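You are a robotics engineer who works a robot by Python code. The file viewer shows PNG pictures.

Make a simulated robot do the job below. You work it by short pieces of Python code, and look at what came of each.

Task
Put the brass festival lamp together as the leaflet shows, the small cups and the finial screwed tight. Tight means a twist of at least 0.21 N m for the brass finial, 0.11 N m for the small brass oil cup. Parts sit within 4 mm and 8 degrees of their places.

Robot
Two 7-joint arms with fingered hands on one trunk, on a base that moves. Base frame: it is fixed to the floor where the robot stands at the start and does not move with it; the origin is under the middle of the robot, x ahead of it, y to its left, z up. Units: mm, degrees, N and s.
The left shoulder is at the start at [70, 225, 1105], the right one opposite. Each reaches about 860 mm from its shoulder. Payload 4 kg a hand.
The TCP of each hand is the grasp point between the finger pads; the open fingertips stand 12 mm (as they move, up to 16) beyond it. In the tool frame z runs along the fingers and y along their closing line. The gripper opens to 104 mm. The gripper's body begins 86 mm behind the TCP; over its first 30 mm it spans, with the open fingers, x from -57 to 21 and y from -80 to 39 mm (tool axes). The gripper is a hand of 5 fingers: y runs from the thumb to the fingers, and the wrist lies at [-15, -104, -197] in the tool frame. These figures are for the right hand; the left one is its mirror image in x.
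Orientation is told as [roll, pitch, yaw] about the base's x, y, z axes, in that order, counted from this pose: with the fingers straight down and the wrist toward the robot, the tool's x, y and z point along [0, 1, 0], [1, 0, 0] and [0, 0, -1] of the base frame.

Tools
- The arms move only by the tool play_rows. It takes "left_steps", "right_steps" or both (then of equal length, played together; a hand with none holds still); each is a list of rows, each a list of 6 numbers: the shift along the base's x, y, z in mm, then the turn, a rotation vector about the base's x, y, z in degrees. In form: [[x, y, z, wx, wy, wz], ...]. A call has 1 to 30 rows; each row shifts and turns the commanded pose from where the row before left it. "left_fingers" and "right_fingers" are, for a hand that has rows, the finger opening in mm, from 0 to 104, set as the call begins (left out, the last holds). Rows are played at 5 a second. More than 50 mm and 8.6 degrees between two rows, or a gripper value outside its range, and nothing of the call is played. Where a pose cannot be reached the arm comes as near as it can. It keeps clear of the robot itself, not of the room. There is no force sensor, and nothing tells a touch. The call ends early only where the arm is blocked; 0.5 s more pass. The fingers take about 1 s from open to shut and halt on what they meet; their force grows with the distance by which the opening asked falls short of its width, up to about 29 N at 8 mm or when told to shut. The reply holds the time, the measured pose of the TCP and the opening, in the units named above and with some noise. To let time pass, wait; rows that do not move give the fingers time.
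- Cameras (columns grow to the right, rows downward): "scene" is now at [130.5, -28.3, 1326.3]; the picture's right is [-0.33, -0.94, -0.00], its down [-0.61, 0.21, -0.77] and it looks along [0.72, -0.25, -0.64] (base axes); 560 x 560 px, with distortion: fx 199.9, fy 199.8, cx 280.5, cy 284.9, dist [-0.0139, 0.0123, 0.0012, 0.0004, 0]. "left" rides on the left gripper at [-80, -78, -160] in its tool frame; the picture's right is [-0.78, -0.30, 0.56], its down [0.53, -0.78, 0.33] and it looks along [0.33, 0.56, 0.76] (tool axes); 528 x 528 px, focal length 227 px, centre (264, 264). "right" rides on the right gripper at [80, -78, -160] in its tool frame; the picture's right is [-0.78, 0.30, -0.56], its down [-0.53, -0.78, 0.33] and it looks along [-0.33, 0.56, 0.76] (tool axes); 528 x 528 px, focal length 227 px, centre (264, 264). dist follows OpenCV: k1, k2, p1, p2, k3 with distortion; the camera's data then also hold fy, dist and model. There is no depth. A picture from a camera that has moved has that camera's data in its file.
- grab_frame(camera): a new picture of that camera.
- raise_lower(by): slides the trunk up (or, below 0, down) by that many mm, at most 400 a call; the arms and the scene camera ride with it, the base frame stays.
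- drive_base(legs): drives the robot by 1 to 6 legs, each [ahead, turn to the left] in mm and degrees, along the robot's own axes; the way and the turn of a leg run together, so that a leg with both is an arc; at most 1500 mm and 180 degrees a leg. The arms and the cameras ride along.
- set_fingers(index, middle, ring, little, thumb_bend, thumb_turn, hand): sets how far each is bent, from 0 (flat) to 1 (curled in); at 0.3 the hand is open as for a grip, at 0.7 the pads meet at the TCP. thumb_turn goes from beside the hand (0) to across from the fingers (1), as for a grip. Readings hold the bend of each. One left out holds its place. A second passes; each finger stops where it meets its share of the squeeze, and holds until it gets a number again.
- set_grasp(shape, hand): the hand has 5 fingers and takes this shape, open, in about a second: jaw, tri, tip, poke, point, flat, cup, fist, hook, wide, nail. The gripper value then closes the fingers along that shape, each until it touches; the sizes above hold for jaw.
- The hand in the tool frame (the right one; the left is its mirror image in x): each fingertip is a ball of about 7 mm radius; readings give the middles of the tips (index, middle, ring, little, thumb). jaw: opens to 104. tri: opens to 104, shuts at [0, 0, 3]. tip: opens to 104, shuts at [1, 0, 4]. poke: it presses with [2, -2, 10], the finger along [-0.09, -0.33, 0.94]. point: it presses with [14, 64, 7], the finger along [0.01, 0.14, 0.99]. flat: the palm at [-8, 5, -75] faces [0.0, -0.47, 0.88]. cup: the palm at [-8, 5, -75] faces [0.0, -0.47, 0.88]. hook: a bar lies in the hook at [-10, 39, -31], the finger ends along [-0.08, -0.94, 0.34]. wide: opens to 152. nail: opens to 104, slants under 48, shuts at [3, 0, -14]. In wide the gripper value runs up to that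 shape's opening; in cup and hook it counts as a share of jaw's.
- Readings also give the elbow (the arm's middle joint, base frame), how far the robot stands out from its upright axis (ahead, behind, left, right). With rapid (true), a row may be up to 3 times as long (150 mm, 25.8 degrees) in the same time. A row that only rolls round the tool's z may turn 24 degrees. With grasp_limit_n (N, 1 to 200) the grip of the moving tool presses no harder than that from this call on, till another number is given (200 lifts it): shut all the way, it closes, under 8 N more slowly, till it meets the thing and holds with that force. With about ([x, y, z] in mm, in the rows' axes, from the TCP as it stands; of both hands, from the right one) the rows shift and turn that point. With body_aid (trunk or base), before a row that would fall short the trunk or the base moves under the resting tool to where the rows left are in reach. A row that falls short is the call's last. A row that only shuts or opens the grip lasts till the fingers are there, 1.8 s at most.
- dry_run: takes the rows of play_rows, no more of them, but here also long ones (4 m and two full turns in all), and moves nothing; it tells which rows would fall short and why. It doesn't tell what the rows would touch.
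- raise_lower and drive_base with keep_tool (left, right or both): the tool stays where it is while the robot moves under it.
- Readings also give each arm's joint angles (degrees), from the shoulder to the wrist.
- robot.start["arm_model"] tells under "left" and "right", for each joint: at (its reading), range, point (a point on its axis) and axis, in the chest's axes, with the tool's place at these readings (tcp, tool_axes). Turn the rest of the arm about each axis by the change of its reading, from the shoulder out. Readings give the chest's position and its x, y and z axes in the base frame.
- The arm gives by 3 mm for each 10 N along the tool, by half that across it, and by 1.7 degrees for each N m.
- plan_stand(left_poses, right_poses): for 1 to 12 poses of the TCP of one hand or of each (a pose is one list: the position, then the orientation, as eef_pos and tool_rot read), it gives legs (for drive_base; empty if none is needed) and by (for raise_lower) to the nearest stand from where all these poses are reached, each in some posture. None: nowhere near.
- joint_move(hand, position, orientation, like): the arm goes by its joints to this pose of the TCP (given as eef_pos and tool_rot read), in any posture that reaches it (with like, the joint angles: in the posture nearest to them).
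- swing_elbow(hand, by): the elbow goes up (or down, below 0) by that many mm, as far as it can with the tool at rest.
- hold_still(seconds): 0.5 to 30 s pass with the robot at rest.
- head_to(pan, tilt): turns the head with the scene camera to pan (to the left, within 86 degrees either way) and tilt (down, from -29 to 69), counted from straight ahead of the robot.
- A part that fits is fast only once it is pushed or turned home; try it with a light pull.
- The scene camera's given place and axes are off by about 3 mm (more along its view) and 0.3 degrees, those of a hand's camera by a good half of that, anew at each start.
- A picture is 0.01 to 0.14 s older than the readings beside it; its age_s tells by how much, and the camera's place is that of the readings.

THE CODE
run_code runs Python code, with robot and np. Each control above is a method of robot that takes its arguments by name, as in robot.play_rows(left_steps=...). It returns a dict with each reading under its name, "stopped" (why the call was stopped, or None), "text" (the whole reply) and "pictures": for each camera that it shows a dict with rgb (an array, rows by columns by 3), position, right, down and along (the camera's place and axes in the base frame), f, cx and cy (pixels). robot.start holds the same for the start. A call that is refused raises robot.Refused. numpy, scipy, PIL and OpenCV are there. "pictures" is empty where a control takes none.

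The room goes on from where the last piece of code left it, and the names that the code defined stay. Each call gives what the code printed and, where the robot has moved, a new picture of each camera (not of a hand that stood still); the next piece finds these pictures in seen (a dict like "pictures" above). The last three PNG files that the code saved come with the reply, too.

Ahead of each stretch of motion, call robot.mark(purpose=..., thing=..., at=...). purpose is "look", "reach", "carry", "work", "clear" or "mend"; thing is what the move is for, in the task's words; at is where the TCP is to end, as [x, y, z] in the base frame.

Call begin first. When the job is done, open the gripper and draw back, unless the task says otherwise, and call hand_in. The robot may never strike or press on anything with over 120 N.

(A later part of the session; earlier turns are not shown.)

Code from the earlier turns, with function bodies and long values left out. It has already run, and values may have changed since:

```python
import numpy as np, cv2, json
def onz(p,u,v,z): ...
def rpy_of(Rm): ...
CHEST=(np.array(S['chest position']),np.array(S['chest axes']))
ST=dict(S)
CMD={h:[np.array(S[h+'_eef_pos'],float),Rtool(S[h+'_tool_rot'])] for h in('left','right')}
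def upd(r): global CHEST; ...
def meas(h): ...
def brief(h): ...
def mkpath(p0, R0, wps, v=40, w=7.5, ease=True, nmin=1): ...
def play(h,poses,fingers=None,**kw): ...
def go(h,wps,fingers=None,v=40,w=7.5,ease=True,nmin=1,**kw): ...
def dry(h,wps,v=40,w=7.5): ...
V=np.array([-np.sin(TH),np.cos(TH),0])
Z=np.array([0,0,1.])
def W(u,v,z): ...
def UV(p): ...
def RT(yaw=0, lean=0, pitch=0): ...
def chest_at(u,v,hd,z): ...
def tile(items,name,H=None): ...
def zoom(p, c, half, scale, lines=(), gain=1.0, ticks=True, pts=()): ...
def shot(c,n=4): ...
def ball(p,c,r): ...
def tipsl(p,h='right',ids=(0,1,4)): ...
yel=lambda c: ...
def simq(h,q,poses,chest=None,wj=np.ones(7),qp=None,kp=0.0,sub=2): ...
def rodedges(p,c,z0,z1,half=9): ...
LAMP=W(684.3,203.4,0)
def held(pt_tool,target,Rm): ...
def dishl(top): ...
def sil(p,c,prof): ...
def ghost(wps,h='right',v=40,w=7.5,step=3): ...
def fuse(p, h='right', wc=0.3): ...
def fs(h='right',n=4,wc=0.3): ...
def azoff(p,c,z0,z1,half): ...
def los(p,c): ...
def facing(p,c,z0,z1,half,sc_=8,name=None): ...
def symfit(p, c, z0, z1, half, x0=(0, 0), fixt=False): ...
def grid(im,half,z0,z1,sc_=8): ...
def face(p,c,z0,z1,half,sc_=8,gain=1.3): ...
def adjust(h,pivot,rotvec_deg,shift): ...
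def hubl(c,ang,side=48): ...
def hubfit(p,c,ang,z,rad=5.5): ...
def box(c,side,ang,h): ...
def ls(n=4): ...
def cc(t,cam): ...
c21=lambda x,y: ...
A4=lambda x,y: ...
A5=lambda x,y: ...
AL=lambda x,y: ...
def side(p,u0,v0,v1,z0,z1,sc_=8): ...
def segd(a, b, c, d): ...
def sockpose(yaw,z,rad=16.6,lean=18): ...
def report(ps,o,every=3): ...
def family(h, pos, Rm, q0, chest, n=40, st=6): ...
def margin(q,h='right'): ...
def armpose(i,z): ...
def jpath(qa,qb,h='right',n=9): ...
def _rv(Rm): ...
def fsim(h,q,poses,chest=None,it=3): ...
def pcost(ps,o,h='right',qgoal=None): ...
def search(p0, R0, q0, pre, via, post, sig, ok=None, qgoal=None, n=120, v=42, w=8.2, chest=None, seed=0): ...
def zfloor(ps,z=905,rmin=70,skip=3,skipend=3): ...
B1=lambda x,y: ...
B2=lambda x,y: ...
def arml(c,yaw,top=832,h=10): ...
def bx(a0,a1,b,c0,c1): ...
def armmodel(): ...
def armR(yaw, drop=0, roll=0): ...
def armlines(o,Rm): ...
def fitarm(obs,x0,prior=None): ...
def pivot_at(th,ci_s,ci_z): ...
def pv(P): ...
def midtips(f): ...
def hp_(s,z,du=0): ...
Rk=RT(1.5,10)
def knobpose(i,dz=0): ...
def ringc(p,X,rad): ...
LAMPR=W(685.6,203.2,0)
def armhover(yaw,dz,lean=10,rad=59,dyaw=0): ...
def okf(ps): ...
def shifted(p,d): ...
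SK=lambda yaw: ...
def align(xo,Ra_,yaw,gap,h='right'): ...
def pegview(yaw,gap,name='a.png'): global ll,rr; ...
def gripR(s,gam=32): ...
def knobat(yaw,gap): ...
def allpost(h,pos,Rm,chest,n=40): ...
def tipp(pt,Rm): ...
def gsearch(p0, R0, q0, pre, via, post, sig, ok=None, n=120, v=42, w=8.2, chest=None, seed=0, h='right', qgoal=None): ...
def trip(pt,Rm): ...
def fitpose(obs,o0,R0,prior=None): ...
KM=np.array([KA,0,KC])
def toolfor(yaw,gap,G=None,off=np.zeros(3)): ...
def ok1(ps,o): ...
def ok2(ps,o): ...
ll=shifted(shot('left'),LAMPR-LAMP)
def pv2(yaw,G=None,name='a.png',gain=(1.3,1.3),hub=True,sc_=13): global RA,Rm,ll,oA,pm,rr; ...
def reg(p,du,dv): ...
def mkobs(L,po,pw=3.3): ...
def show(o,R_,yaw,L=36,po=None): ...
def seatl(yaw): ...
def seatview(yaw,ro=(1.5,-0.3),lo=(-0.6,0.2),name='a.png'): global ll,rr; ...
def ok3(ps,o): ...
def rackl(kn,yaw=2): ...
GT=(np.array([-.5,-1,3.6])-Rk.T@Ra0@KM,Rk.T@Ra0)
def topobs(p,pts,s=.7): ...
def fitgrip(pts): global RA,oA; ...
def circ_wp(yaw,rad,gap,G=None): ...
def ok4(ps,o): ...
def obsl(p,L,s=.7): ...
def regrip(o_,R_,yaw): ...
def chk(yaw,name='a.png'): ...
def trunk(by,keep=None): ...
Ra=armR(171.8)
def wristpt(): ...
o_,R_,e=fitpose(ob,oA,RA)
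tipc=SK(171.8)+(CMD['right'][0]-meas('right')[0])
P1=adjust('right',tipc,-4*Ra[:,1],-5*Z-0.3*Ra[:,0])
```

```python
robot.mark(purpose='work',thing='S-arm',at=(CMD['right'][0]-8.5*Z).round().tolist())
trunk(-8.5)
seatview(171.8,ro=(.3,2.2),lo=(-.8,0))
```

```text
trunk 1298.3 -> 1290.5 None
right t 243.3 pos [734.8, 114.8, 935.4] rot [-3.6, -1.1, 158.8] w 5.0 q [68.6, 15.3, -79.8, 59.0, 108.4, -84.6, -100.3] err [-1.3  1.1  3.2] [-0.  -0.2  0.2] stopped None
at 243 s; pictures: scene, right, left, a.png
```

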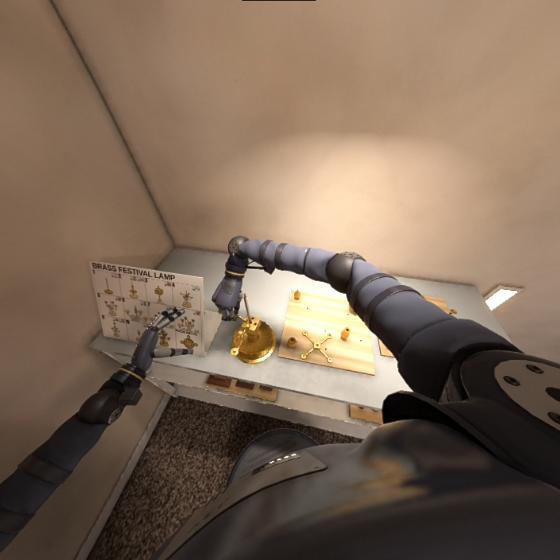

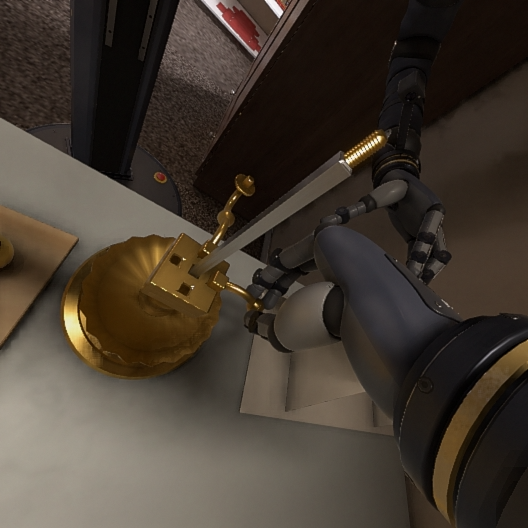

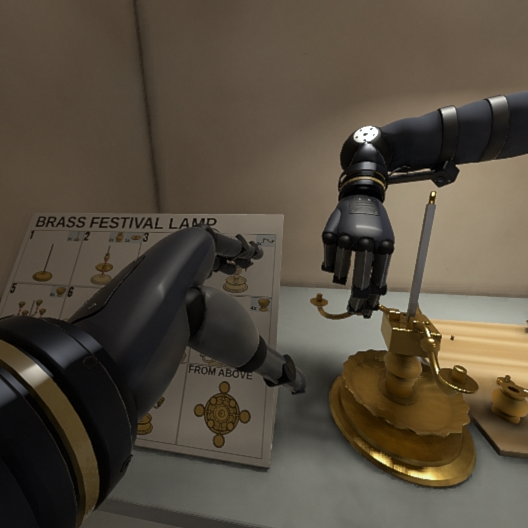

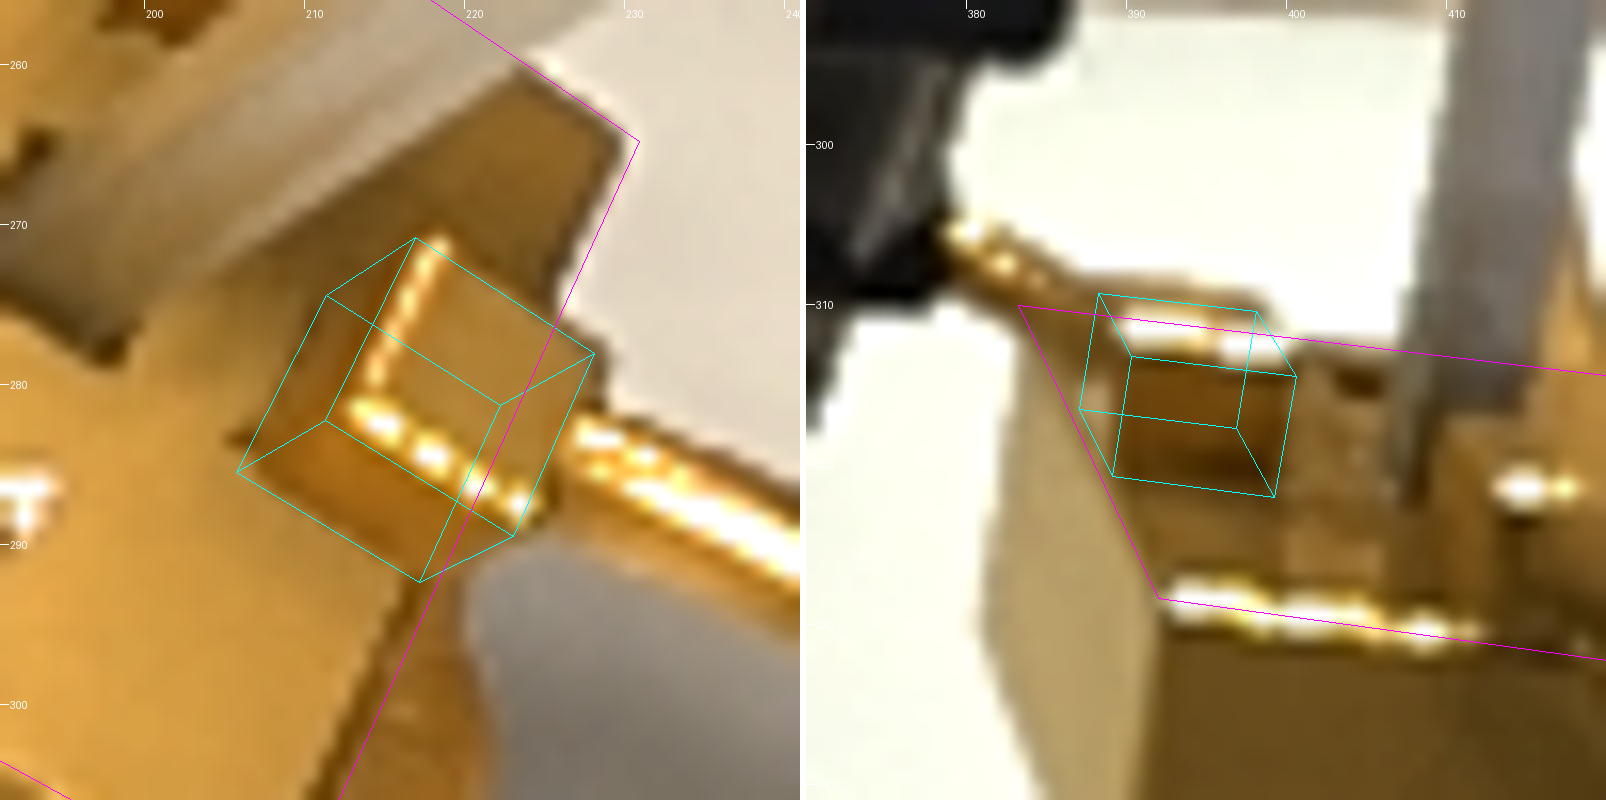

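```python
p,Rm_=CMD['right'];qn=np.array(ST['right_joint angles'])
kA2=W(938.7,-346.7,829);hov=(kA2+40*Z-Rk@np.array([0,0,3.2]),Rk)
pre=[(p+25*Z+3*Ra[:,0],Rm_,14),(W(712,275,990),RT(158,4)),(W(760,245,995),RT(122,8))]
def ok5(ps,o):
    P=np.array([p for p,_ in ps]);return np.clip(935-P[3:-3,2],0,None).sum()*2+np.linalg.norm(np.diff(P,axis=0),axis=1).sum()*0.05+np.clip(80-np.linalg.norm((P-LAMP)[:,:2],axis=1)[8:],0,None).sum()*3
wps,ps3,o3=gsearch(p,Rm_,qn,pre,[(W(840,60,990),RT(65,14))],[(W(925,-300,930),RT(8,12)),hov],(25,10),ok5,n=80,seed=1)
report(ps3,o3,2)
```

```text
cost 82.2 rows 25
[697. 263. 939.] yaw 170 [  69.   15.  -80.   59.  109.  -85. -100.] elb [ 710.  -45. 1177.] fore-rod 123 cam-rod 91 e 0.0
[703. 269. 970.] yaw 166 [ 72.  15. -79.  58. 110. -87. -93.] elb [ 713.  -39. 1194.] fore-rod 142 cam-rod 99 e 0.0
[722. 269. 991.] yaw 151 [ 74.  16. -79.  57. 111. -84. -79.] elb [ 719.  -45. 1206.] fore-rod 167 cam-rod 114 e 0.0
[743. 255. 993.] yaw 134 [ 73.  23. -78.  63. 110. -77. -65.] elb [ 729.  -82. 1204.] fore-rod 187 cam-rod 120 e 0.0
[768. 227. 996.] yaw 118 [ 72.  31. -78.  70. 109. -70. -51.] elb [ 737. -128. 1206.] fore-rod 210 cam-rod 135 e 0.0
[800. 153. 998.] yaw 102 [ 71.  44. -78.  79. 108. -66. -39.] elb [ 735. -205. 1215.] fore-rod 261 cam-rod 185 e 0.0
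[ 833.   78. 1001.] yaw 87 [ 70.  56. -78.  84. 108. -63. -29.] elb [ 721. -269. 1227.] fore-rod 323 cam-rod 239 e 0.0
[853.   1. 988.] yaw 71 [ 66.  69. -78.  91. 106. -54. -22.] elb [ 687. -338. 1240.] fore-rod 381 cam-rod 288 e 0.0
[872. -78. 973.] yaw 54 [ 62.  81. -79.  94. 106. -43. -15.] elb [ 648. -388. 1260.] fore-rod 440 cam-rod 339 e 0.0
[ 891. -156.  958.] yaw 38 [ 57.  89. -82.  94. 106. -32.  -8.] elb [ 615. -417. 1280.] fore-rod 497 cam-rod 392 e 0.0
[ 909. -234.  943.] yaw 22 [ 54.  94. -85.  91. 107. -22.  -1.] elb [ 594. -432. 1295.] fore-rod 551 cam-rod 447 e 0.0
[ 927. -308.  920.] yaw 7 [ 50.  95. -89.  84. 108. -14.   8.] elb [ 590. -434. 1298.] fore-rod 597 cam-rod 502 e 0.0
[ 939. -347.  872.] yaw 1 [ 49.  90. -95.  74. 123.  -8.  -4.] elb [ 609. -421. 1275.] fore-rod 617 cam-rod 531 e 0.1
[ 939. -347.  872.] yaw 1 [ 49.  90. -95.  74. 123.  -8.  -4.] elb [ 609. -421. 1275.] fore-rod 617 cam-rod 531 e 0.1
at 243 s; pictures: none, as the robot has not moved
```

```python
GT2=(np.array([0.9,2.2,3.2])-GT[1]@KM,GT[1])
f_=family('right',kA2-Rk@np.array([0,0,3.2]),Rk,[10,60,-20,60,92,-35,-5],CHEST,n=14,st=10)
f_.sort(key=lambda x:x[1][3][2])
pR=toolfor(-8.2,12,GT2)
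for q,pts in f_[::2]:
    ps=mkpath(kA2,Rk,[(kA2+60*Z,Rk),(W(850,-150,960),Rk),(pR[0]+20*Z-50*V,pR[1]),pR,toolfor(-8.2,-26,GT2)]);o=fsim('right',q,ps)
    print(q.round(),pts[3].round(),'->',o[-1][0].round(),o[-1][1][3].round(),'e',round(max(x[2] for x in o),1),'J6',round(max(x[0][5] for x in o)),round(min(x[0][5] for x in o)))
```

```text
[ 15.  25.  61.  68.  27. -70. -33.] [ 571. -237. 1010.] -> [ -5. -21. -17. 122. -44. -87.  43.] [343. -53. 984.] e 13.2 J6 -73 -96
[  6.  30.  51.  68.  37. -65. -25.] [ 550. -278. 1015.] -> [ -4. -17. -19. 122. -42. -90.  46.] [359. -67. 977.] e 0.0 J6 -67 -100
[ -2.  36.  41.  68.  47. -59. -17.] [ 535. -319. 1031.] -> [   2.   -2.  -28.  122.  -33. -100.   60.] [ 432. -116.  962.] e 0.0 J6 -61 -111
[ -9.  43.  32.  68.  56. -51.  -9.] [ 529. -358. 1057.] -> [   9.    8.  -36.  122.  -24. -106.   72.] [ 492. -145.  968.] e 13.7 J6 -53 -114
[-15.  51.  22.  68.  66. -43.  -3.] [ 533. -390. 1092.] -> [  15.   15.  -43.  122.  -16. -110.   82.] [ 540. -162.  983.] e 29.8 J6 -44 -114
[-19.  60.  12.  68.  75. -34.   2.] [ 544. -413. 1131.] -> [  21.   21.  -50.  122.   -8. -111.   91.] [ 581. -172. 1004.] e 35.1 J6 -35 -114
[-21.  68.   0.  68.  86. -25.   5.] [ 563. -424. 1170.] -> [-65. 146.  44. 128.  46. -81. 168.] [ 731. -156. 1397.] e 172.8 J6 -24 -82
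[-19.  75. -12.  68.  96. -18.   5.] [ 581. -425. 1200.] -> [-65. 146.  56. 143. 163. 114. -25.] [ 730. -154. 1400.] e 488.3 J6 114 -16
[-12.  79. -26.  68. 107. -13.   1.] [ 595. -422. 1219.] -> [-65. 146.  56. 143. 163. 114. -25.] [ 730. -154. 1400.] e 487.8 J6 114 -12
[ -3.  82. -39.  68. 116. -10.  -4.] [ 604. -419. 1230.] -> [-65. 146.  56. 143. 163. 114. -25.] [ 730. -154. 1400.] e 487.5 J6 114 -9
[  7.  83. -52.  68. 125.  -8. -11.] [ 610. -416. 1237.] -> [  38.   30.  -69.  122.    9. -111.  111.] [ 658. -176. 1064.] e 23.5 J6 -7 -114
[ 18.  84. -65.  68. 135.  -7. -18.] [ 615. -413. 1242.] -> [  45.   32.  -76.  122.   14. -110.  118.] [ 680. -172. 1089.] e 12.2 J6 -7 -114
[ 28.  84. -77.  68. 144.  -6. -25.] [ 619. -411. 1246.] -> [  53.   33.  -85.  122.   20. -108.  126.] [ 702. -165. 1121.] e 0.2 J6 -7 -113
[ 38.  84. -88.  68. 154.  -6. -34.] [ 622. -409. 1249.] -> [  64.   33.  -96.  122.   27. -104.  134.] [ 722. -151. 1161.] e 0.2 J6 -6 -109
at 243 s; pictures: none, as the robot has not moved
```

```python
for (hd,cz) in[(32.6,1290),(32.6,1350),(32.6,1410),(10,1290),(10,1350)]:
    ch=chest_at(238,-1,hd,cz)
    f2=family('right',*toolfor(-8.2,0,GT2),[-4,-17,-19,122,-42,-90,46],ch,n=22,st=10)+family('right',*toolfor(-8.2,0,GT2),[64,33,-96,122,27,-104,134],ch,n=22,st=10)
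    f2.sort(key=lambda x:x[0][0]);print(hd,cz)
    last=-99
    for q,pts in f2:
        if q[0]-last>13:print('   ',q.round(),pts[3].round());last=q[0]
```

```text
32.6 1290
    [ -1. -18. -20. 124. -43. -95.  44.] [371. -57. 977.]
    [  13.    8.  -37.  124.  -22. -112.   71.] [ 512. -136.  974.]
    [  50.   32.  -77.  124.   19. -113.  119.] [ 693. -165. 1107.]
    [  67.   33.  -94.  124.   31. -107.  134.] [ 728. -149. 1174.]
    [  83.   30. -111.  124.   40.  -98.  146.] [ 744. -121. 1246.]
    [  98.   22. -128.  124.   49.  -86.  158.] [ 739.  -78. 1321.]
32.6 1350
    [ -7. -18. -17. 118. -43. -82.  48.] [ 341.  -71. 1039.]
    [   6.    9.  -37.  118.  -24. -101.   75.] [ 485. -160. 1027.]
    [  20.   23.  -53.  118.   -8. -106.   95.] [ 579. -184. 1063.]
    [  34.   30.  -69.  118.    4. -107.  111.] [ 642. -184. 1109.]
    [  50.   33.  -86.  118.   16. -104.  125.] [ 691. -169. 1164.]
    [  66.   31. -104.  118.   26.  -99.  139.] [ 724. -142. 1226.]
    [  81.   26. -121.  118.   36.  -91.  152.] [ 739. -100. 1293.]
    [  95.   16. -137.  118.   44.  -80.  166.] [ 730.  -43. 1362.]
32.6 1410
    [-11. -20. -12. 110. -43. -70.  51.] [ 321.  -75. 1104.]
    [  3.  10. -37. 110. -25. -90.  80.] [ 469. -174. 1084.]
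    [ 18.  24. -57. 110. -10. -97. 101.] [ 573. -195. 1121.]
    [ 33.  30. -75. 110.   2. -98. 116.] [ 636. -188. 1164.]
    [ 48.  31. -93. 110.  13. -96. 130.] [ 685. -165. 1215.]
    [  64.   28. -111.  110.   23.  -92.  144.] [ 717. -128. 1272.]
    [  78.   21. -128.  110.   32.  -84.  158.] [ 730.  -76. 1332.]
10 1290
    [  8. -20. -39. 107. -37. -94.  49.] [380. -77. 989.]
    [  24.   -5.  -54.  107.  -17. -105.   70.] [ 479. -141.  995.]
    [  37.    3.  -66.  107.   -2. -107.   87.] [ 547. -172. 1031.]
    [  51.    7.  -79.  107.   14. -106.  103.] [ 604. -187. 1085.]
    [  66.    8.  -93.  107.   28. -100.  118.] [ 646. -186. 1154.]
    [  81.    6. -107.  107.   41.  -91.  131.] [ 669. -167. 1234.]
    [  96.   -1. -121.  107.   52.  -78.  144.] [ 665. -129. 1316.]
    [ 110.  -12. -134.  107.   61.  -63.  154.] [ 632.  -76. 1387.]
10 1350
    [  2. -19. -37. 101. -38. -83.  52.] [ 353.  -88. 1043.]
    [ 16.  -5. -51. 101. -23. -93.  69.] [ 437. -147. 1039.]
    [ 29.   3. -64. 101.  -9. -98.  85.] [ 510. -180. 1065.]
    [ 43.   8. -79. 101.   6. -98. 101.] [ 574. -194. 1111.]
    [ 58.   8. -94. 101.  19. -95. 116.] [ 624. -190. 1173.]
    [  73.    5. -110.  101.   32.  -88.  131.] [ 657. -167. 1246.]
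    [  87.   -2. -124.  101.   44.  -77.  144.] [ 664. -126. 1322.]
    [ 102.  -16. -140.  101.   55.  -61.  159.] [ 634.  -57. 1401.]
at 243 s; pictures: none, as the robot has not moved
```

```python
qg=np.array([0,50,5,65,78,-42,-8.])
wps,ps3,o3=gsearch(p,Rm_,qn,pre,[(W(850,80,970),RT(70,25)),(W(900,-150,950),RT(30,28))],[(W(932,-325,915),RT(5,14)),hov],(20,10),ok5,n=200,seed=2,qgoal=qg)
report(ps3,o3,2)
```

```text
cost 137.1 rows 26
[697. 263. 939.] yaw 170 [  69.   15.  -80.   59.  109.  -85. -100.] elb [ 710.  -45. 1177.] fore-rod 123 cam-rod 91 e 0.0
[703. 269. 970.] yaw 166 [ 72.  15. -79.  58. 110. -87. -93.] elb [ 713.  -39. 1193.] fore-rod 142 cam-rod 99 e 0.0
[722. 269. 991.] yaw 151 [ 74.  16. -79.  57. 111. -84. -79.] elb [ 719.  -45. 1206.] fore-rod 167 cam-rod 113 e 0.0
[743. 256. 993.] yaw 135 [ 73.  23. -78.  63. 110. -77. -66.] elb [ 729.  -81. 1204.] fore-rod 186 cam-rod 120 e 0.0
[765. 232. 990.] yaw 119 [ 71.  30. -77.  69. 110. -69. -54.] elb [ 735. -127. 1200.] fore-rod 207 cam-rod 131 e 0.0
[789. 172. 969.] yaw 105 [ 62.  43. -72.  75. 116. -62. -54.] elb [ 724. -205. 1178.] fore-rod 253 cam-rod 179 e 0.0
[813. 109. 952.] yaw 90 [ 53.  53. -66.  77. 126. -56. -56.] elb [ 702. -270. 1169.] fore-rod 321 cam-rod 242 e 0.0
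[839.  31. 965.] yaw 74 [ 48.  66. -64.  82. 131. -50. -49.] elb [ 677. -335. 1196.] fore-rod 394 cam-rod 308 e 0.0
[864. -47. 978.] yaw 59 [ 44.  77. -63.  84. 138. -46. -44.] elb [ 649. -380. 1230.] fore-rod 466 cam-rod 372 e 0.0
[ 890. -125.  991.] yaw 44 [ 41.  86. -63.  83. 145. -43. -39.] elb [ 625. -409. 1264.] fore-rod 534 cam-rod 436 e 0.0
[ 907. -200.  967.] yaw 29 [ 36.  92. -67.  83. 148. -32. -37.] elb [ 605. -424. 1290.] fore-rod 574 cam-rod 471 e 0.0
[ 922. -275.  936.] yaw 15 [ 31.  95. -70.  82. 147. -19. -30.] elb [ 597. -430. 1303.] fore-rod 602 cam-rod 501 e 0.0
[ 936. -338.  890.] yaw 3 [ 23.  92. -68.  77. 131. -10. -11.] elb [ 605. -425. 1288.] fore-rod 617 cam-rod 528 e 0.0
[ 939. -347.  872.] yaw 1 [ 21.  90. -67.  74. 123.  -8.  -4.] elb [ 609. -422. 1275.] fore-rod 617 cam-rod 531 e 0.1
at 243 s; pictures: none, as the robot has not moved
```

```python
pre=[(p+25*Z+3*Ra[:,0],Rm_,14),(W(712,275,990),RT(158,4)),(W(760,245,995),RT(122,8)),(W(795,180,1000),RT(100,10))]
ps,o=ghost(pre,v=42,w=8.2);qa=o[-1][0]
hv=(kA2+55*Z-Rk@np.array([0,0,3.2]),Rk)
f_=family('right',*hv,[10,60,-20,60,92,-35,-5],CHEST,n=14,st=10);f_.sort(key=lambda x:x[1][3][2])
for q,pts in f_[::2]:print(q.round(),pts[3].round())
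qb=[q for q,pts in f_ if q[5]>-45][0];print(qb)
jpath(qa,qb)
```

```text
rows 12 maxerr 0.0 margin [95.9 36.4 67.4 53.4 53.1 27.6 71.7] min|J6| 61.0 elbow zmin 1177 end [ 71.1  42.9 -77.7  81.1 105.6 -60.7 -35.4] [ 736.  -197.8 1212.2]
[  79.   92. -122.   76.  112.  -11.    5.] [ 600. -428. 1279.]
[  65.   92. -108.   76.  114.  -10.    4.] [ 602. -427. 1281.]
[ 50.  92. -94.  76. 116. -10.   3.] [ 603. -426. 1283.]
[ 36.  92. -80.  76. 117. -10.   2.] [ 604. -425. 1284.]
[ 21.  92. -67.  76. 119.  -9.   0.] [ 605. -424. 1286.]
[  7.  92. -53.  76. 122.  -9.  -1.] [ 607. -423. 1288.]
[ -7.  93. -40.  76. 126.  -8.  -5.] [ 610. -421. 1291.]
[-20.  94. -29.  76. 134.  -7. -11.] [ 613. -419. 1295.]
[-28.  95. -22.  76. 146.  -6. -21.] [ 618. -415. 1300.]
[-33.  96. -19.  76. 160.  -5. -34.] [ 622. -412. 1304.]
[  78.9   91.9 -121.8   75.9  112.3  -10.9    5.1]
[ 795.  180. 1000.] [10. -0. 88.] elb [ 736. -198. 1212.] wr [ 861.   86. 1192.] rod 113
[834. 135. 977.] [11.  2. 76.] elb [ 732. -231. 1222.] wr [ 882.   36. 1172.] rod 165
[871.  83. 956.] [11.  4. 64.] elb [ 723. -264. 1231.] wr [ 899.  -20. 1153.] rod 222
[902.  23. 938.] [11.  5. 51.] elb [ 711. -296. 1241.] wr [ 909.  -80. 1137.] rod 283
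[928. -43. 923.] [11.  5. 39.] elb [ 696. -327. 1250.] wr [ 911. -143. 1122.] rod 346
[ 945. -114.  910.] [10.  5. 26.] elb [ 677. -356. 1259.] wr [ 906. -208. 1110.] rod 411
[ 954. -190.  900.] [10.  4. 14.] elb [ 654. -382. 1266.] wr [ 892. -273. 1098.] rod 477
[ 952. -268.  893.] [10.  2.  2.] elb [ 628. -406. 1273.] wr [ 868. -338. 1088.] rod 542
[ 939. -347.  887.] [ 10.   0. -10.] elb [ 600. -428. 1279.] wr [ 836. -399. 1079.] rod 607
at 243 s; pictures: none, as the robot has not moved
```

```python
qb,pts,e=simq('right',[-15,55,18,72,66,-40,0],[hv]*4)[-1];print(qb,pts[3],e)
jpath(qa,qb)
ch=chest_at(238,-1,32.6,1400)
o=fsim('right',qb,mkpath(*hv,[(kA2-Rk@np.array([0,0,3.2]),Rk)]));q2=o[-1][0];print(q2)
def ok6(ps,o):
    P=np.array([p for p,_ in ps]);return np.clip(935-P[1:-2,2],0,None).sum()*2+np.linalg.norm(np.diff(P,axis=0),axis=1).sum()*0.05
w6,ps6,o6=gsearch(kA2+113*Z,Rk,q2,[],[(W(820,-120,960),Rk)],[(pR[0]+15*Z-45*V,pR[1]),pR],(25,8),ok6,n=60,chest=ch)
report(ps6,o6,2)
```

```text
[-23.2  57.7  26.2  75.9  68.2 -44.9   5.5] [ 529.5 -417.6 1128.4] 3.06111178766429e-13
[ 795.  180. 1000.] [10. -0. 88.] elb [ 736. -198. 1212.] wr [ 861.   86. 1192.] rod 113
[811. 168. 979.] [14. -4. 77.] elb [ 719. -219. 1172.] wr [ 873.   50. 1159.] rod 132
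[836. 139. 954.] [19. -5. 65.] elb [ 697. -245. 1139.] wr [ 883.    3. 1126.] rod 165
[863.  91. 927.] [22. -5. 51.] elb [ 670. -274. 1115.] wr [ 889.  -54. 1095.] rod 211
[890.  26. 900.] [24. -3. 38.] elb [ 641. -304. 1099.] wr [ 889. -120. 1070.] rod 272
[912. -56. 878.] [23. -0. 25.] elb [ 610. -335. 1094.] wr [ 883. -191. 1053.] rod 345
[ 927. -149.  865.] [20.  2. 12.] elb [ 581. -365. 1097.] wr [ 870. -264. 1048.] rod 428
[ 936. -248.  867.] [16.  2.  0.] elb [ 553. -393. 1109.] wr [ 854. -335. 1057.] rod 517
[ 939. -347.  887.] [ 10.   0. -10.] elb [ 529. -418. 1128.] wr [ 836. -399. 1079.] rod 607
[-16.4  54.2  18.5  67.8  69.1 -39.6  -0.9]
cost 55.0 rows 15
[ 930. -328.  943.] yaw 1 [-18.  54.  18.  73.  65. -40.   6.] elb [ 528. -403. 1214.] fore-rod 599 cam-rod 513 e 0.0
[ 896. -255.  949.] yaw -1 [-22.  49.  18.  89.  48. -44.  28.] elb [ 503. -400. 1198.] fore-rod 529 cam-rod 439 e 0.0
[ 862. -181.  954.] yaw -3 [-20.  43.  15. 101.  35. -52.  42.] elb [ 486. -380. 1170.] fore-rod 455 cam-rod 365 e 0.0
[ 821. -111.  961.] yaw -5 [-18.  35.   9. 112.  21. -62.  52.] elb [ 469. -350. 1140.] fore-rod 380 cam-rod 288 e 0.0
[775. -44. 969.] yaw -6 [-15.  27.  -0. 120.   5. -72.  59.] elb [ 454. -309. 1111.] fore-rod 308 cam-rod 212 e 0.0
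[729.  22. 977.] yaw -8 [-10.  18. -12. 124. -10. -82.  63.] elb [ 440. -257. 1087.] fore-rod 248 cam-rod 148 e 0.0
[683.  89. 985.] yaw -9 [ -6.   9. -25. 123. -25. -90.  67.] elb [ 426. -197. 1073.] fore-rod 211 cam-rod 119 e 0.0
[675. 145. 971.] yaw -9 [ -1.   2. -30. 113. -31. -89.  70.] elb [ 429. -150. 1070.] fore-rod 174 cam-rod 103 e 0.0
[675. 145. 971.] yaw -9 [ -1.   2. -30. 113. -31. -89.  70.] elb [ 429. -150. 1070.] fore-rod 174 cam-rod 103 e 0.0
at 243 s; pictures: none, as the robot has not moved
```

```python
robot.mark(purpose='clear',thing='S-arm',at=pre[-1][0].round().tolist())
play('right',[(p,Rm_)],fingers=27)
go('right',pre,fingers=30,v=42,w=8.2)
ll=shifted(shot('left'),LAMPR-LAMP)
zoom(ll,LAMPR+930*Z,(110,75),6,gain=1.3,lines=seatl(171.8)+seatl(261.8)).save('b.png')
hv=(kA2+80*Z-Rk@np.array([0,0,3.2]),Rk)
qb,pts,e=simq('right',[-20,57,20,76,66,-42,5],[hv]*4)[-1]
robot.mark(purpose='reach',thing='S-arm',at=hov[0].round().tolist())
r=upd(robot.joint_move(hand='right',position=hv[0].tolist(),orientation=list(map(float,rpy_of(Rk))),like=qb.tolist()));CMD['right']=[hv[0].copy(),Rk.copy()];brief('right')
go('right',[(hov[0]-5*Z,Rk,22)])
rr=fs(wc=0)
zoom(rr,kA2,(70,65),8,gain=1.3,lines=rackl(kA2)+[(l,1) for l in tipsl(rr)]).save('a.png')
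```

```text
right t 247.9 pos [815.1, 12.9, 1003.1] rot [9.9, 0.0, 88.2] w 27.4 q [71.3, 43.0, -77.3, 81.5, 105.2, -61.1, -34.7] err [ 0.1 -0.7  3.1] [-0.  -0.1  0. ] stopped None
right t 252.1 pos [847.7, -532.0, 912.8] rot [9.9, 0.1, -10.2] w 27.4 q [-25.1, 58.6, 30.1, 78.9, 67.7, -48.2, 7.1] err [-0.2 -0.1  0.6] [-0.1  0.1  0.1] stopped None
right t 253.2 pos [847.4, -531.8, 865.2] rot [10.0, 0.1, -10.1] w 27.4 q [-20.8, 56.6, 23.0, 73.3, 68.4, -42.9, 3.4] err [-0.5  0.1 -2. ] [0.  0.1 0.2] stopped None
at 253 s; pictures: scene, right, b.png, a.png
```

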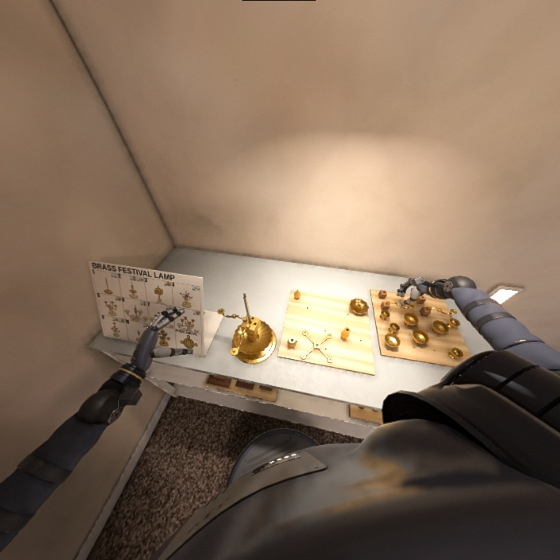

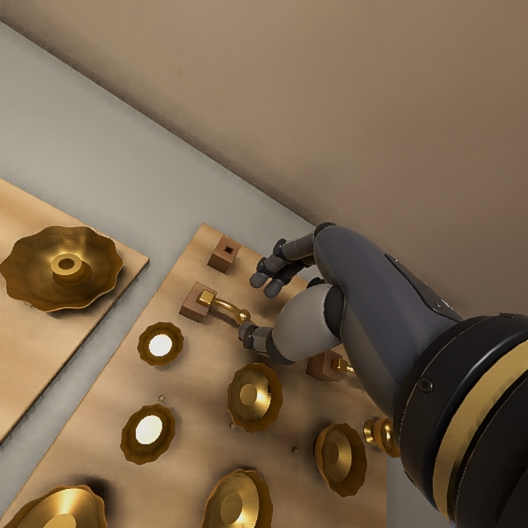

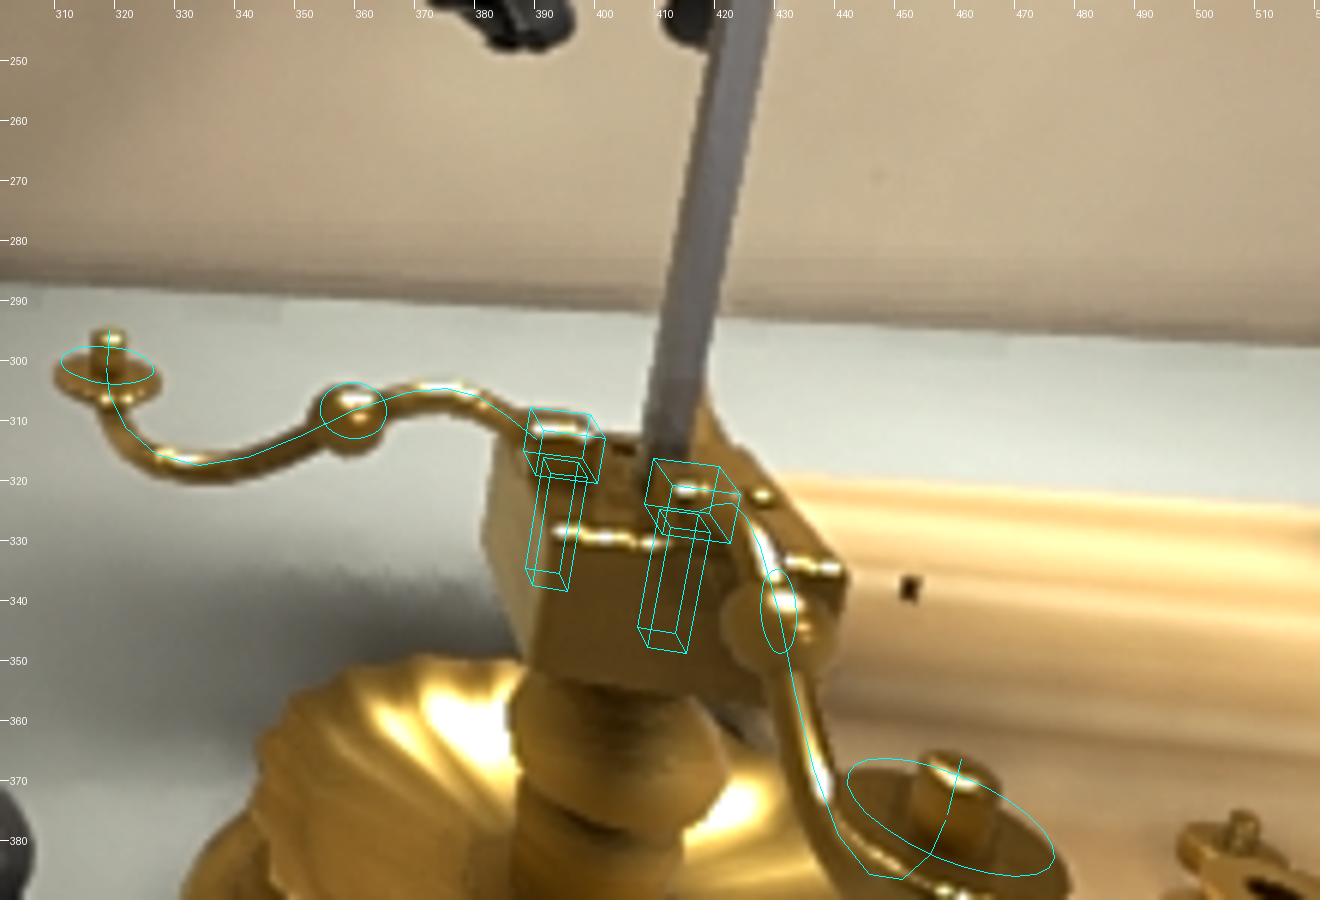

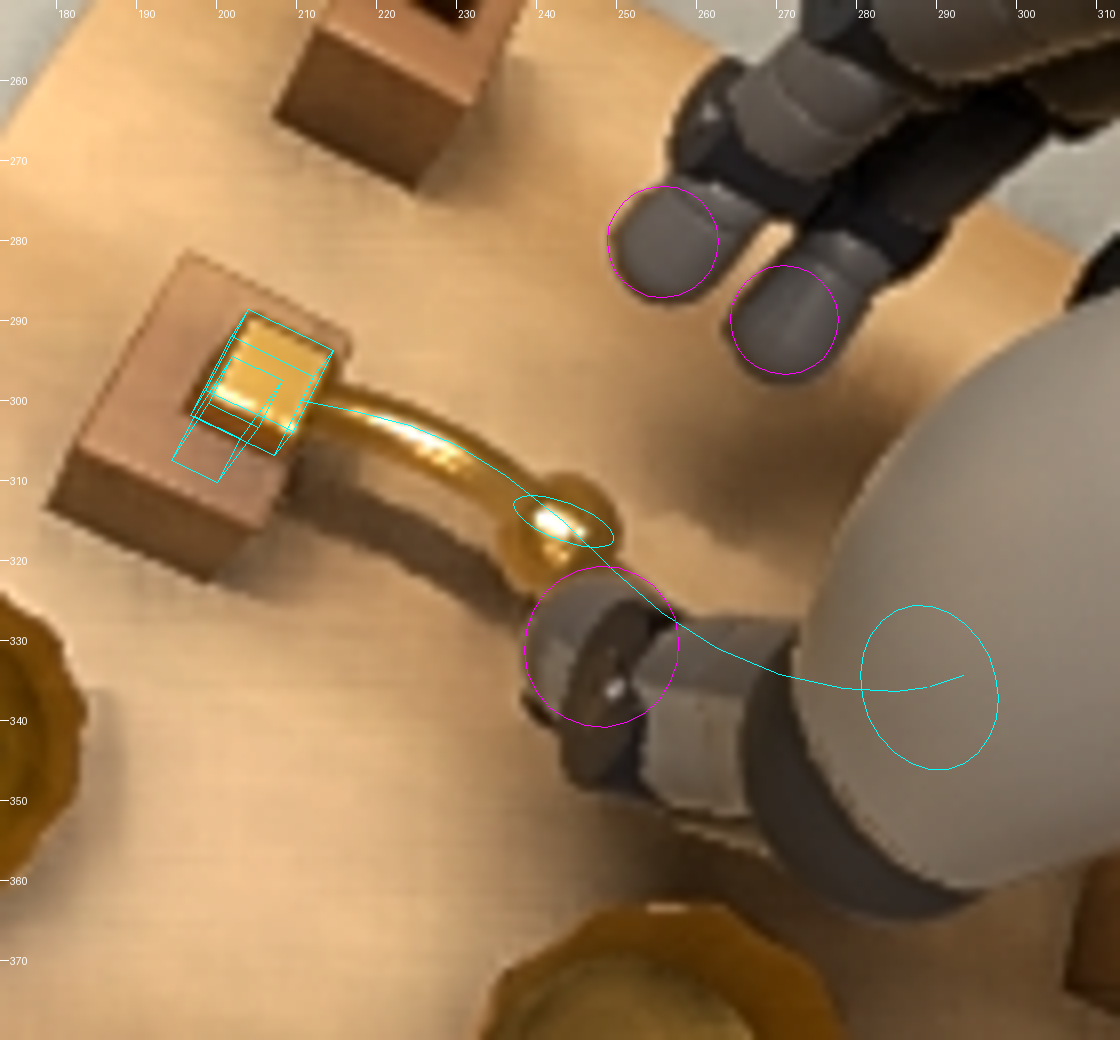

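```python
k2=onz(rr,242.8,316.5,829);print(UV(k2));rH2=rr
Rk2=RT(1.5,18)
tg=k2-Rk2@np.array([0,1.0,3.3])+W(0.3,0,0.3)
robot.mark(purpose='reach',thing='S-arm',at=tg.round().tolist())
go('right',[(tg+10*Z,Rk2,14),(tg,Rk2,6)],fingers=28)
rr=fs(wc=0);pm,Rm=rr['tool']
print('knob in tool',Rm.T@(k2-pm),ST['right_fingertips'])
zoom(rr,k2,(55,45),10,gain=1.3,lines=[ball(rr,k2,7.8)]+[(l,1) for l in tipsl(rr)]).save('a.png')
```

```text
[ 937.5 -346.5  829. ]
right t 254.4 pos [845.9, -531.5, 833.2] rot [18.2, 0.1, -10.0] w 26.2 q [-14.1, 52.1, 22.5, 62.3, 81.0, -43.3, -12.6] err [-0.1  0.3  0.8] [0.2 0.1 0.3] stopped None
knob in tool [-0.   0.4  4.1] [[8.7, 21.2, 3.6], [-8.3, 22.2, 4.2], [-25.7, -7.5, -54.7], [-36.2, -8.7, -61.9], [-0.2, -22.1, 3.0]]
at 254 s; pictures: scene, right, a.png
```

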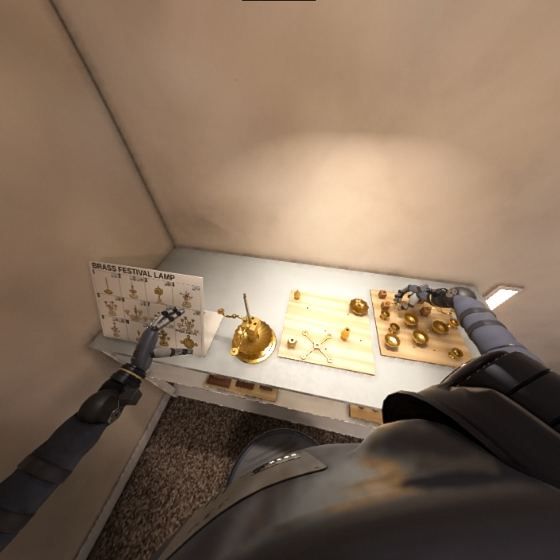

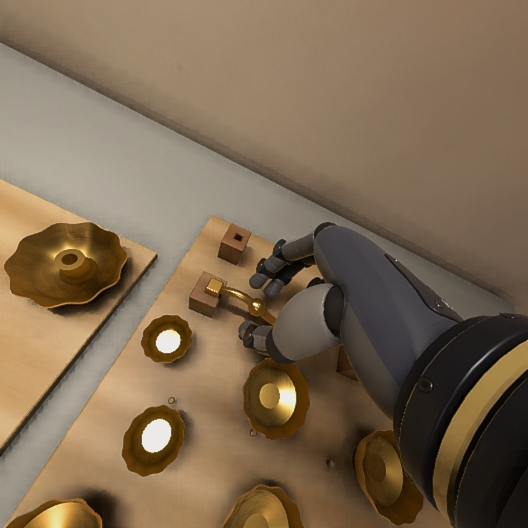

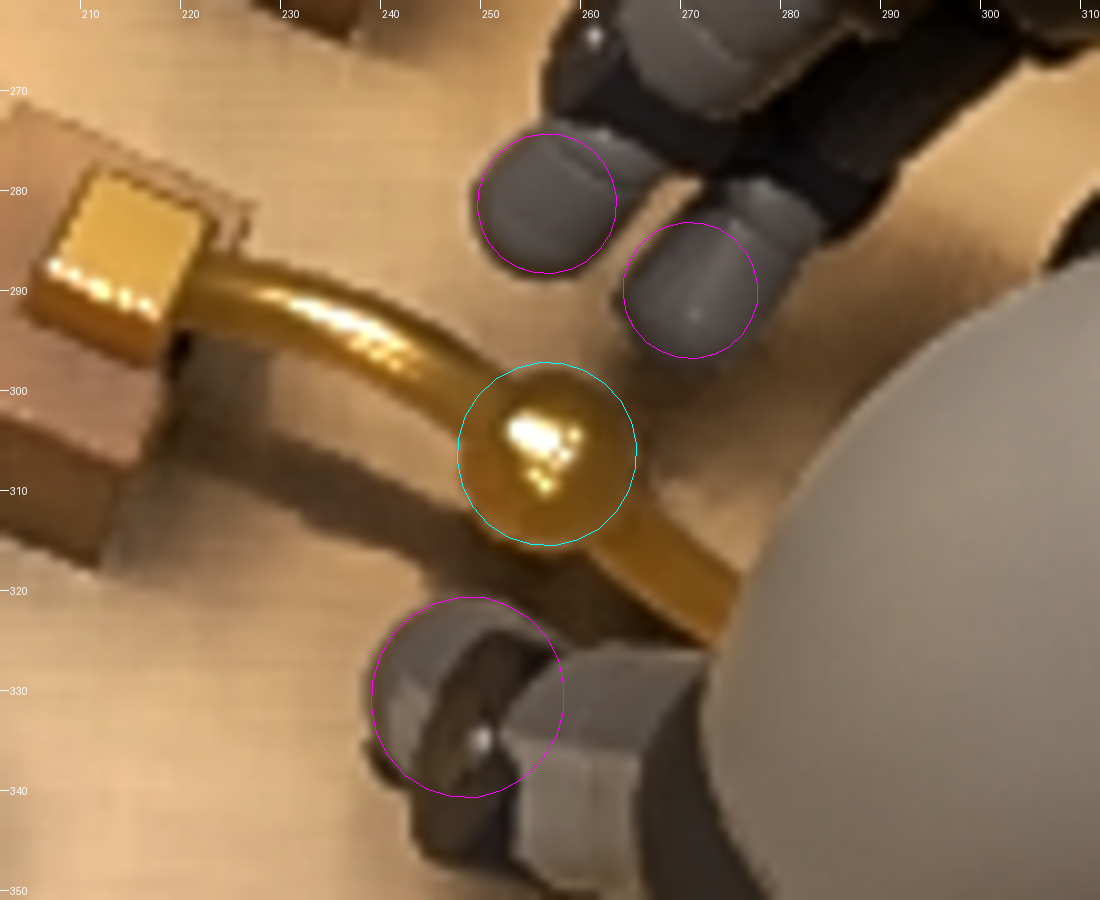

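```python
play('right',[tuple(CMD['right'])],fingers=0,grasp_limit_n=10);brief('right')
robot.mark(purpose='carry',thing='S-arm',at=(CMD['right'][0]+110*Z).round().tolist())
trunk(110)
rr=fs(wc=0);pm,Rm=rr['tool'];print(ST['right_fingertips'])
GT=(np.array([0.5,1.5,3.4])-Rk2.T@armR(2.0)@KM,Rk2.T@armR(2.0))
oA,RA=pm+Rm@GT[0],Rm@GT[1]
tile([zoom(rr,(235,295),(40,30),11,gain=1.4,lines=armlines(oA,RA)),zoom(rr,(220,290),(25,25),14,gain=1.4)],'a.png')
```

```text
right t 255.9 pos [845.8, -531.3, 832.8] rot [17.9, 0.1, -10.1] w 7.1 q [-14.1, 52.1, 22.4, 62.3, 80.9, -43.2, -12.5] err [-0.2  0.5  0.4] [-0.1  0.1  0.2] stopped None
trunk 1290.3 -> 1400.6 None
right t 257.8 pos [845.5, -531.7, 940.9] rot [18.1, 0.1, -10.2] w 6.4 q [-14.2, 52.3, 21.9, 62.2, 81.5, -42.7, -12.6] err [-0.5  0.1 -1.5] [0.1 0.1 0.1] stopped None
[[9.3, 10.0, 4.5], [-8.8, 11.7, 3.7], [-24.6, -3.9, -64.9], [-36.8, -5.0, -69.6], [-0.7, -10.9, 3.4]]
at 258 s; pictures: scene, right, left, a.png
```

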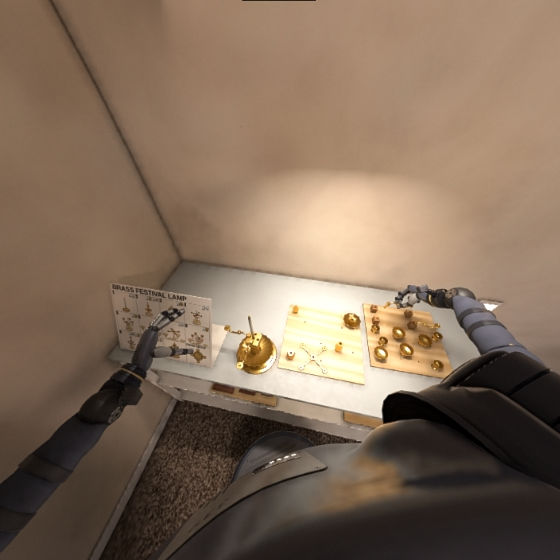

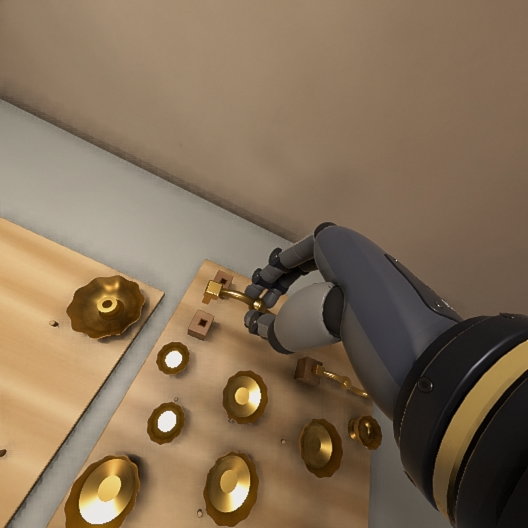

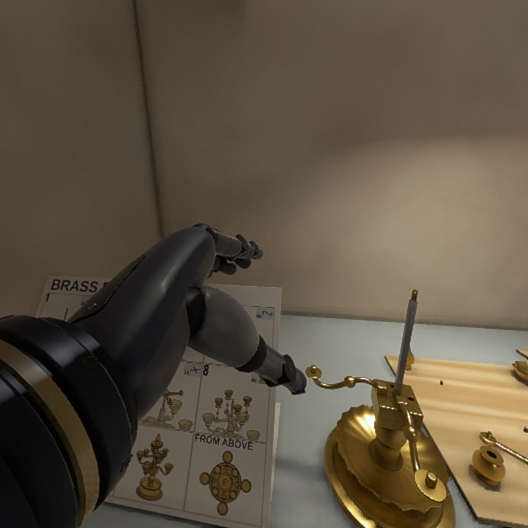

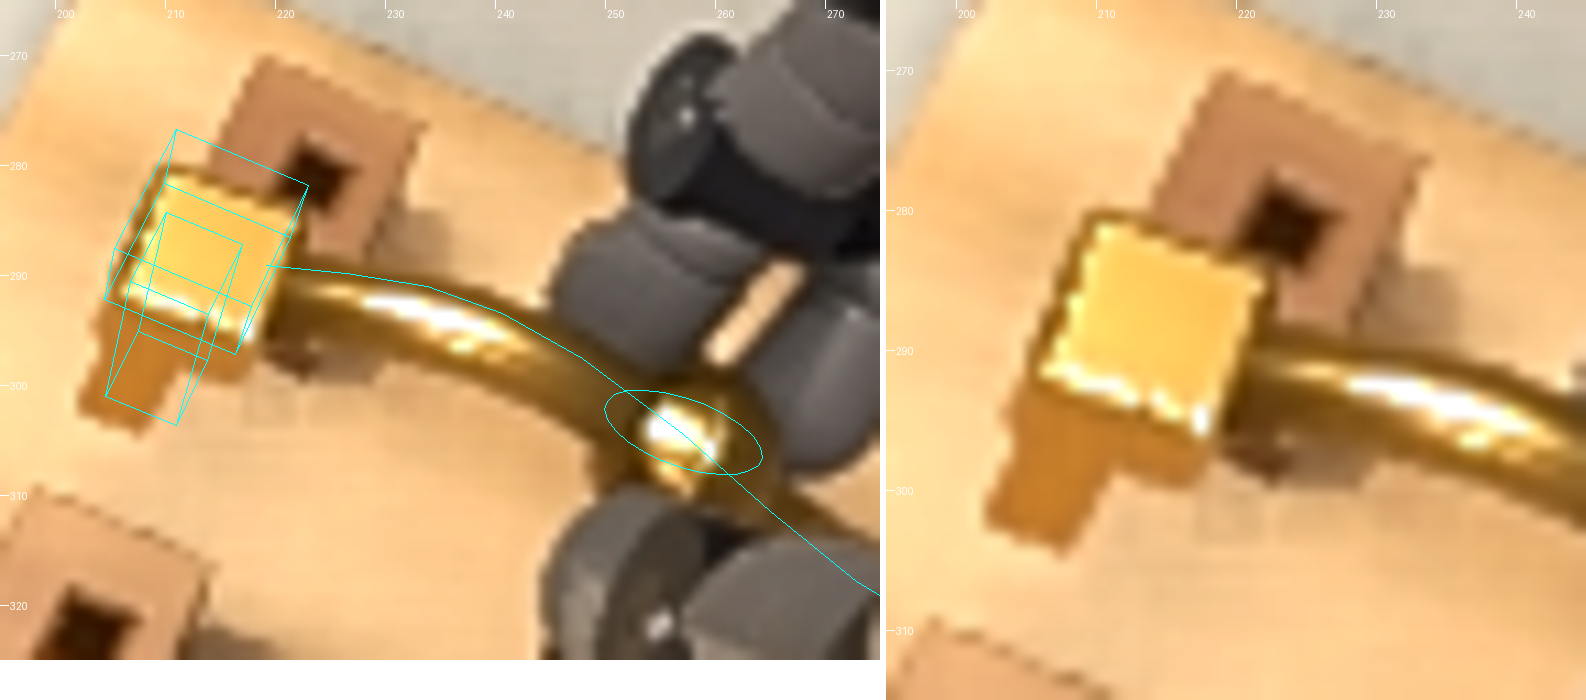

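```python
GR=fitgrip([(209.6,280.2),(222.5,284.7),(205.3,291.8),(218.3,296.5),(202,302.3),(207.8,304.8),(256.7,305)])
pR=circ_wp(-8.2,2,9);qn=np.array(ST['right_joint angles'])
w6,ps6,o6=gsearch(*CMD['right'],qn,[],[(W(820,-120,965),Rk2)],[(pR[0]+12*Z-35*V,pR[1]),(*pR,14)],(25,8),ok6,n=60)
report(ps6,o6,2);print(rpy_of(pR[1]))
r=dry('right',w6+[toolfor(-8.2,-20)],42,8.2)
```

```text
[ 0.1 -0.4 -0.3 -0.3 -0.4  0.1 -0.3 -0.1 -0.6  0.2  0.8 -0.1  1.   0.5  0.5  0.9 -0.6  1.1]
knob [0.  1.2 3.5] rot [2.  4.8 5.5]
cost 58.6 rows 17
[ 930. -329.  944.] yaw 2 [-17.  52.  22.  67.  79. -42.  -7.] elb [ 529. -396. 1206.] fore-rod 612 cam-rod 539 e 0.0
[ 902. -253.  950.] yaw 3 [-21.  51.  19.  82.  69. -41.  12.] elb [ 513. -401. 1204.] fore-rod 562 cam-rod 469 e 0.0
[ 875. -178.  957.] yaw 4 [-20.  48.  14.  93.  57. -45.  27.] elb [ 507. -392. 1191.] fore-rod 493 cam-rod 400 e 0.0
[ 844. -104.  963.] yaw 4 [-16.  43.   9. 103.  45. -51.  41.] elb [ 503. -371. 1167.] fore-rod 421 cam-rod 329 e 0.0
[794. -41. 968.] yaw -2 [-14.  34.   2. 115.  21. -63.  57.] elb [ 476. -333. 1130.] fore-rod 336 cam-rod 242 e 0.1
[744.  22. 973.] yaw -7 [-11.  22.  -9. 122.  -1. -76.  66.] elb [ 454. -276. 1096.] fore-rod 261 cam-rod 165 e 0.1
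[694.  85. 979.] yaw -12 [ -7.  11. -22. 122. -21. -87.  72.] elb [ 432. -208. 1075.] fore-rod 209 cam-rod 116 e 0.0
[676. 124. 975.] yaw -14 [ -4.   5. -28. 117. -29. -90.  75.] elb [ 426. -169. 1071.] fore-rod 187 cam-rod 104 e 0.0
[676. 144. 969.] yaw -14 [ -2.   3. -29. 113. -30. -90.  76.] elb [ 429. -153. 1070.] fore-rod 173 cam-rod 97 e 0.1
[676. 144. 969.] yaw -14 [ -2.   3. -29. 113. -30. -90.  76.] elb [ 429. -153. 1070.] fore-rod 173 cam-rod 97 e 0.1
[ 13.1   1.7 -26.1]
every row is in reach
right fingertips at the last pose, as now bent (base frame): [[705.0, 8.0, 938.0], [698.0, -8.0, 934.0], [673.0, -30.0, 998.0], [666.0, -41.0, 1000.0], [682.0, 9.0, 937.0]]
at 258 s; pictures: scene
```

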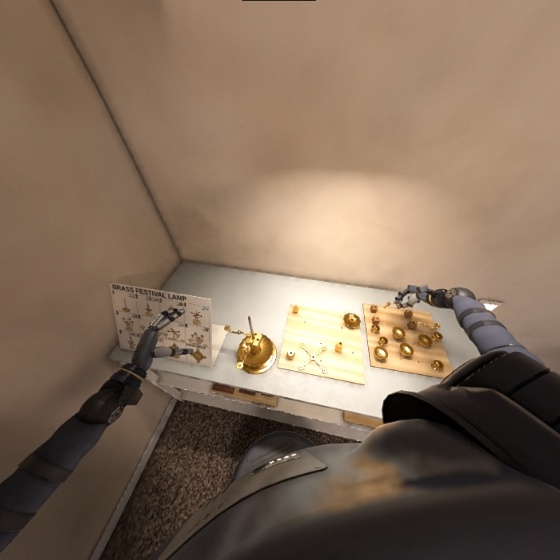

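```python
robot.mark(purpose='carry',thing='S-arm',at=pR[0].round().tolist())
go('right',w6,v=42,w=8.2)
pv2(-8.2,gain=(1.5,1.4))
```

```text
right t 261.9 pos [691.4, 2.4, 967.9] rot [13.1, 1.8, -26.1] w 6.4 q [4.2, 11.5, -37.6, 113.4, -22.7, -94.5, 85.8] err [ 0.5  0.1 -0.8] [0.1 0.1 0. ] stopped None
at 262 s; pictures: scene, right, a.png, b.png
```

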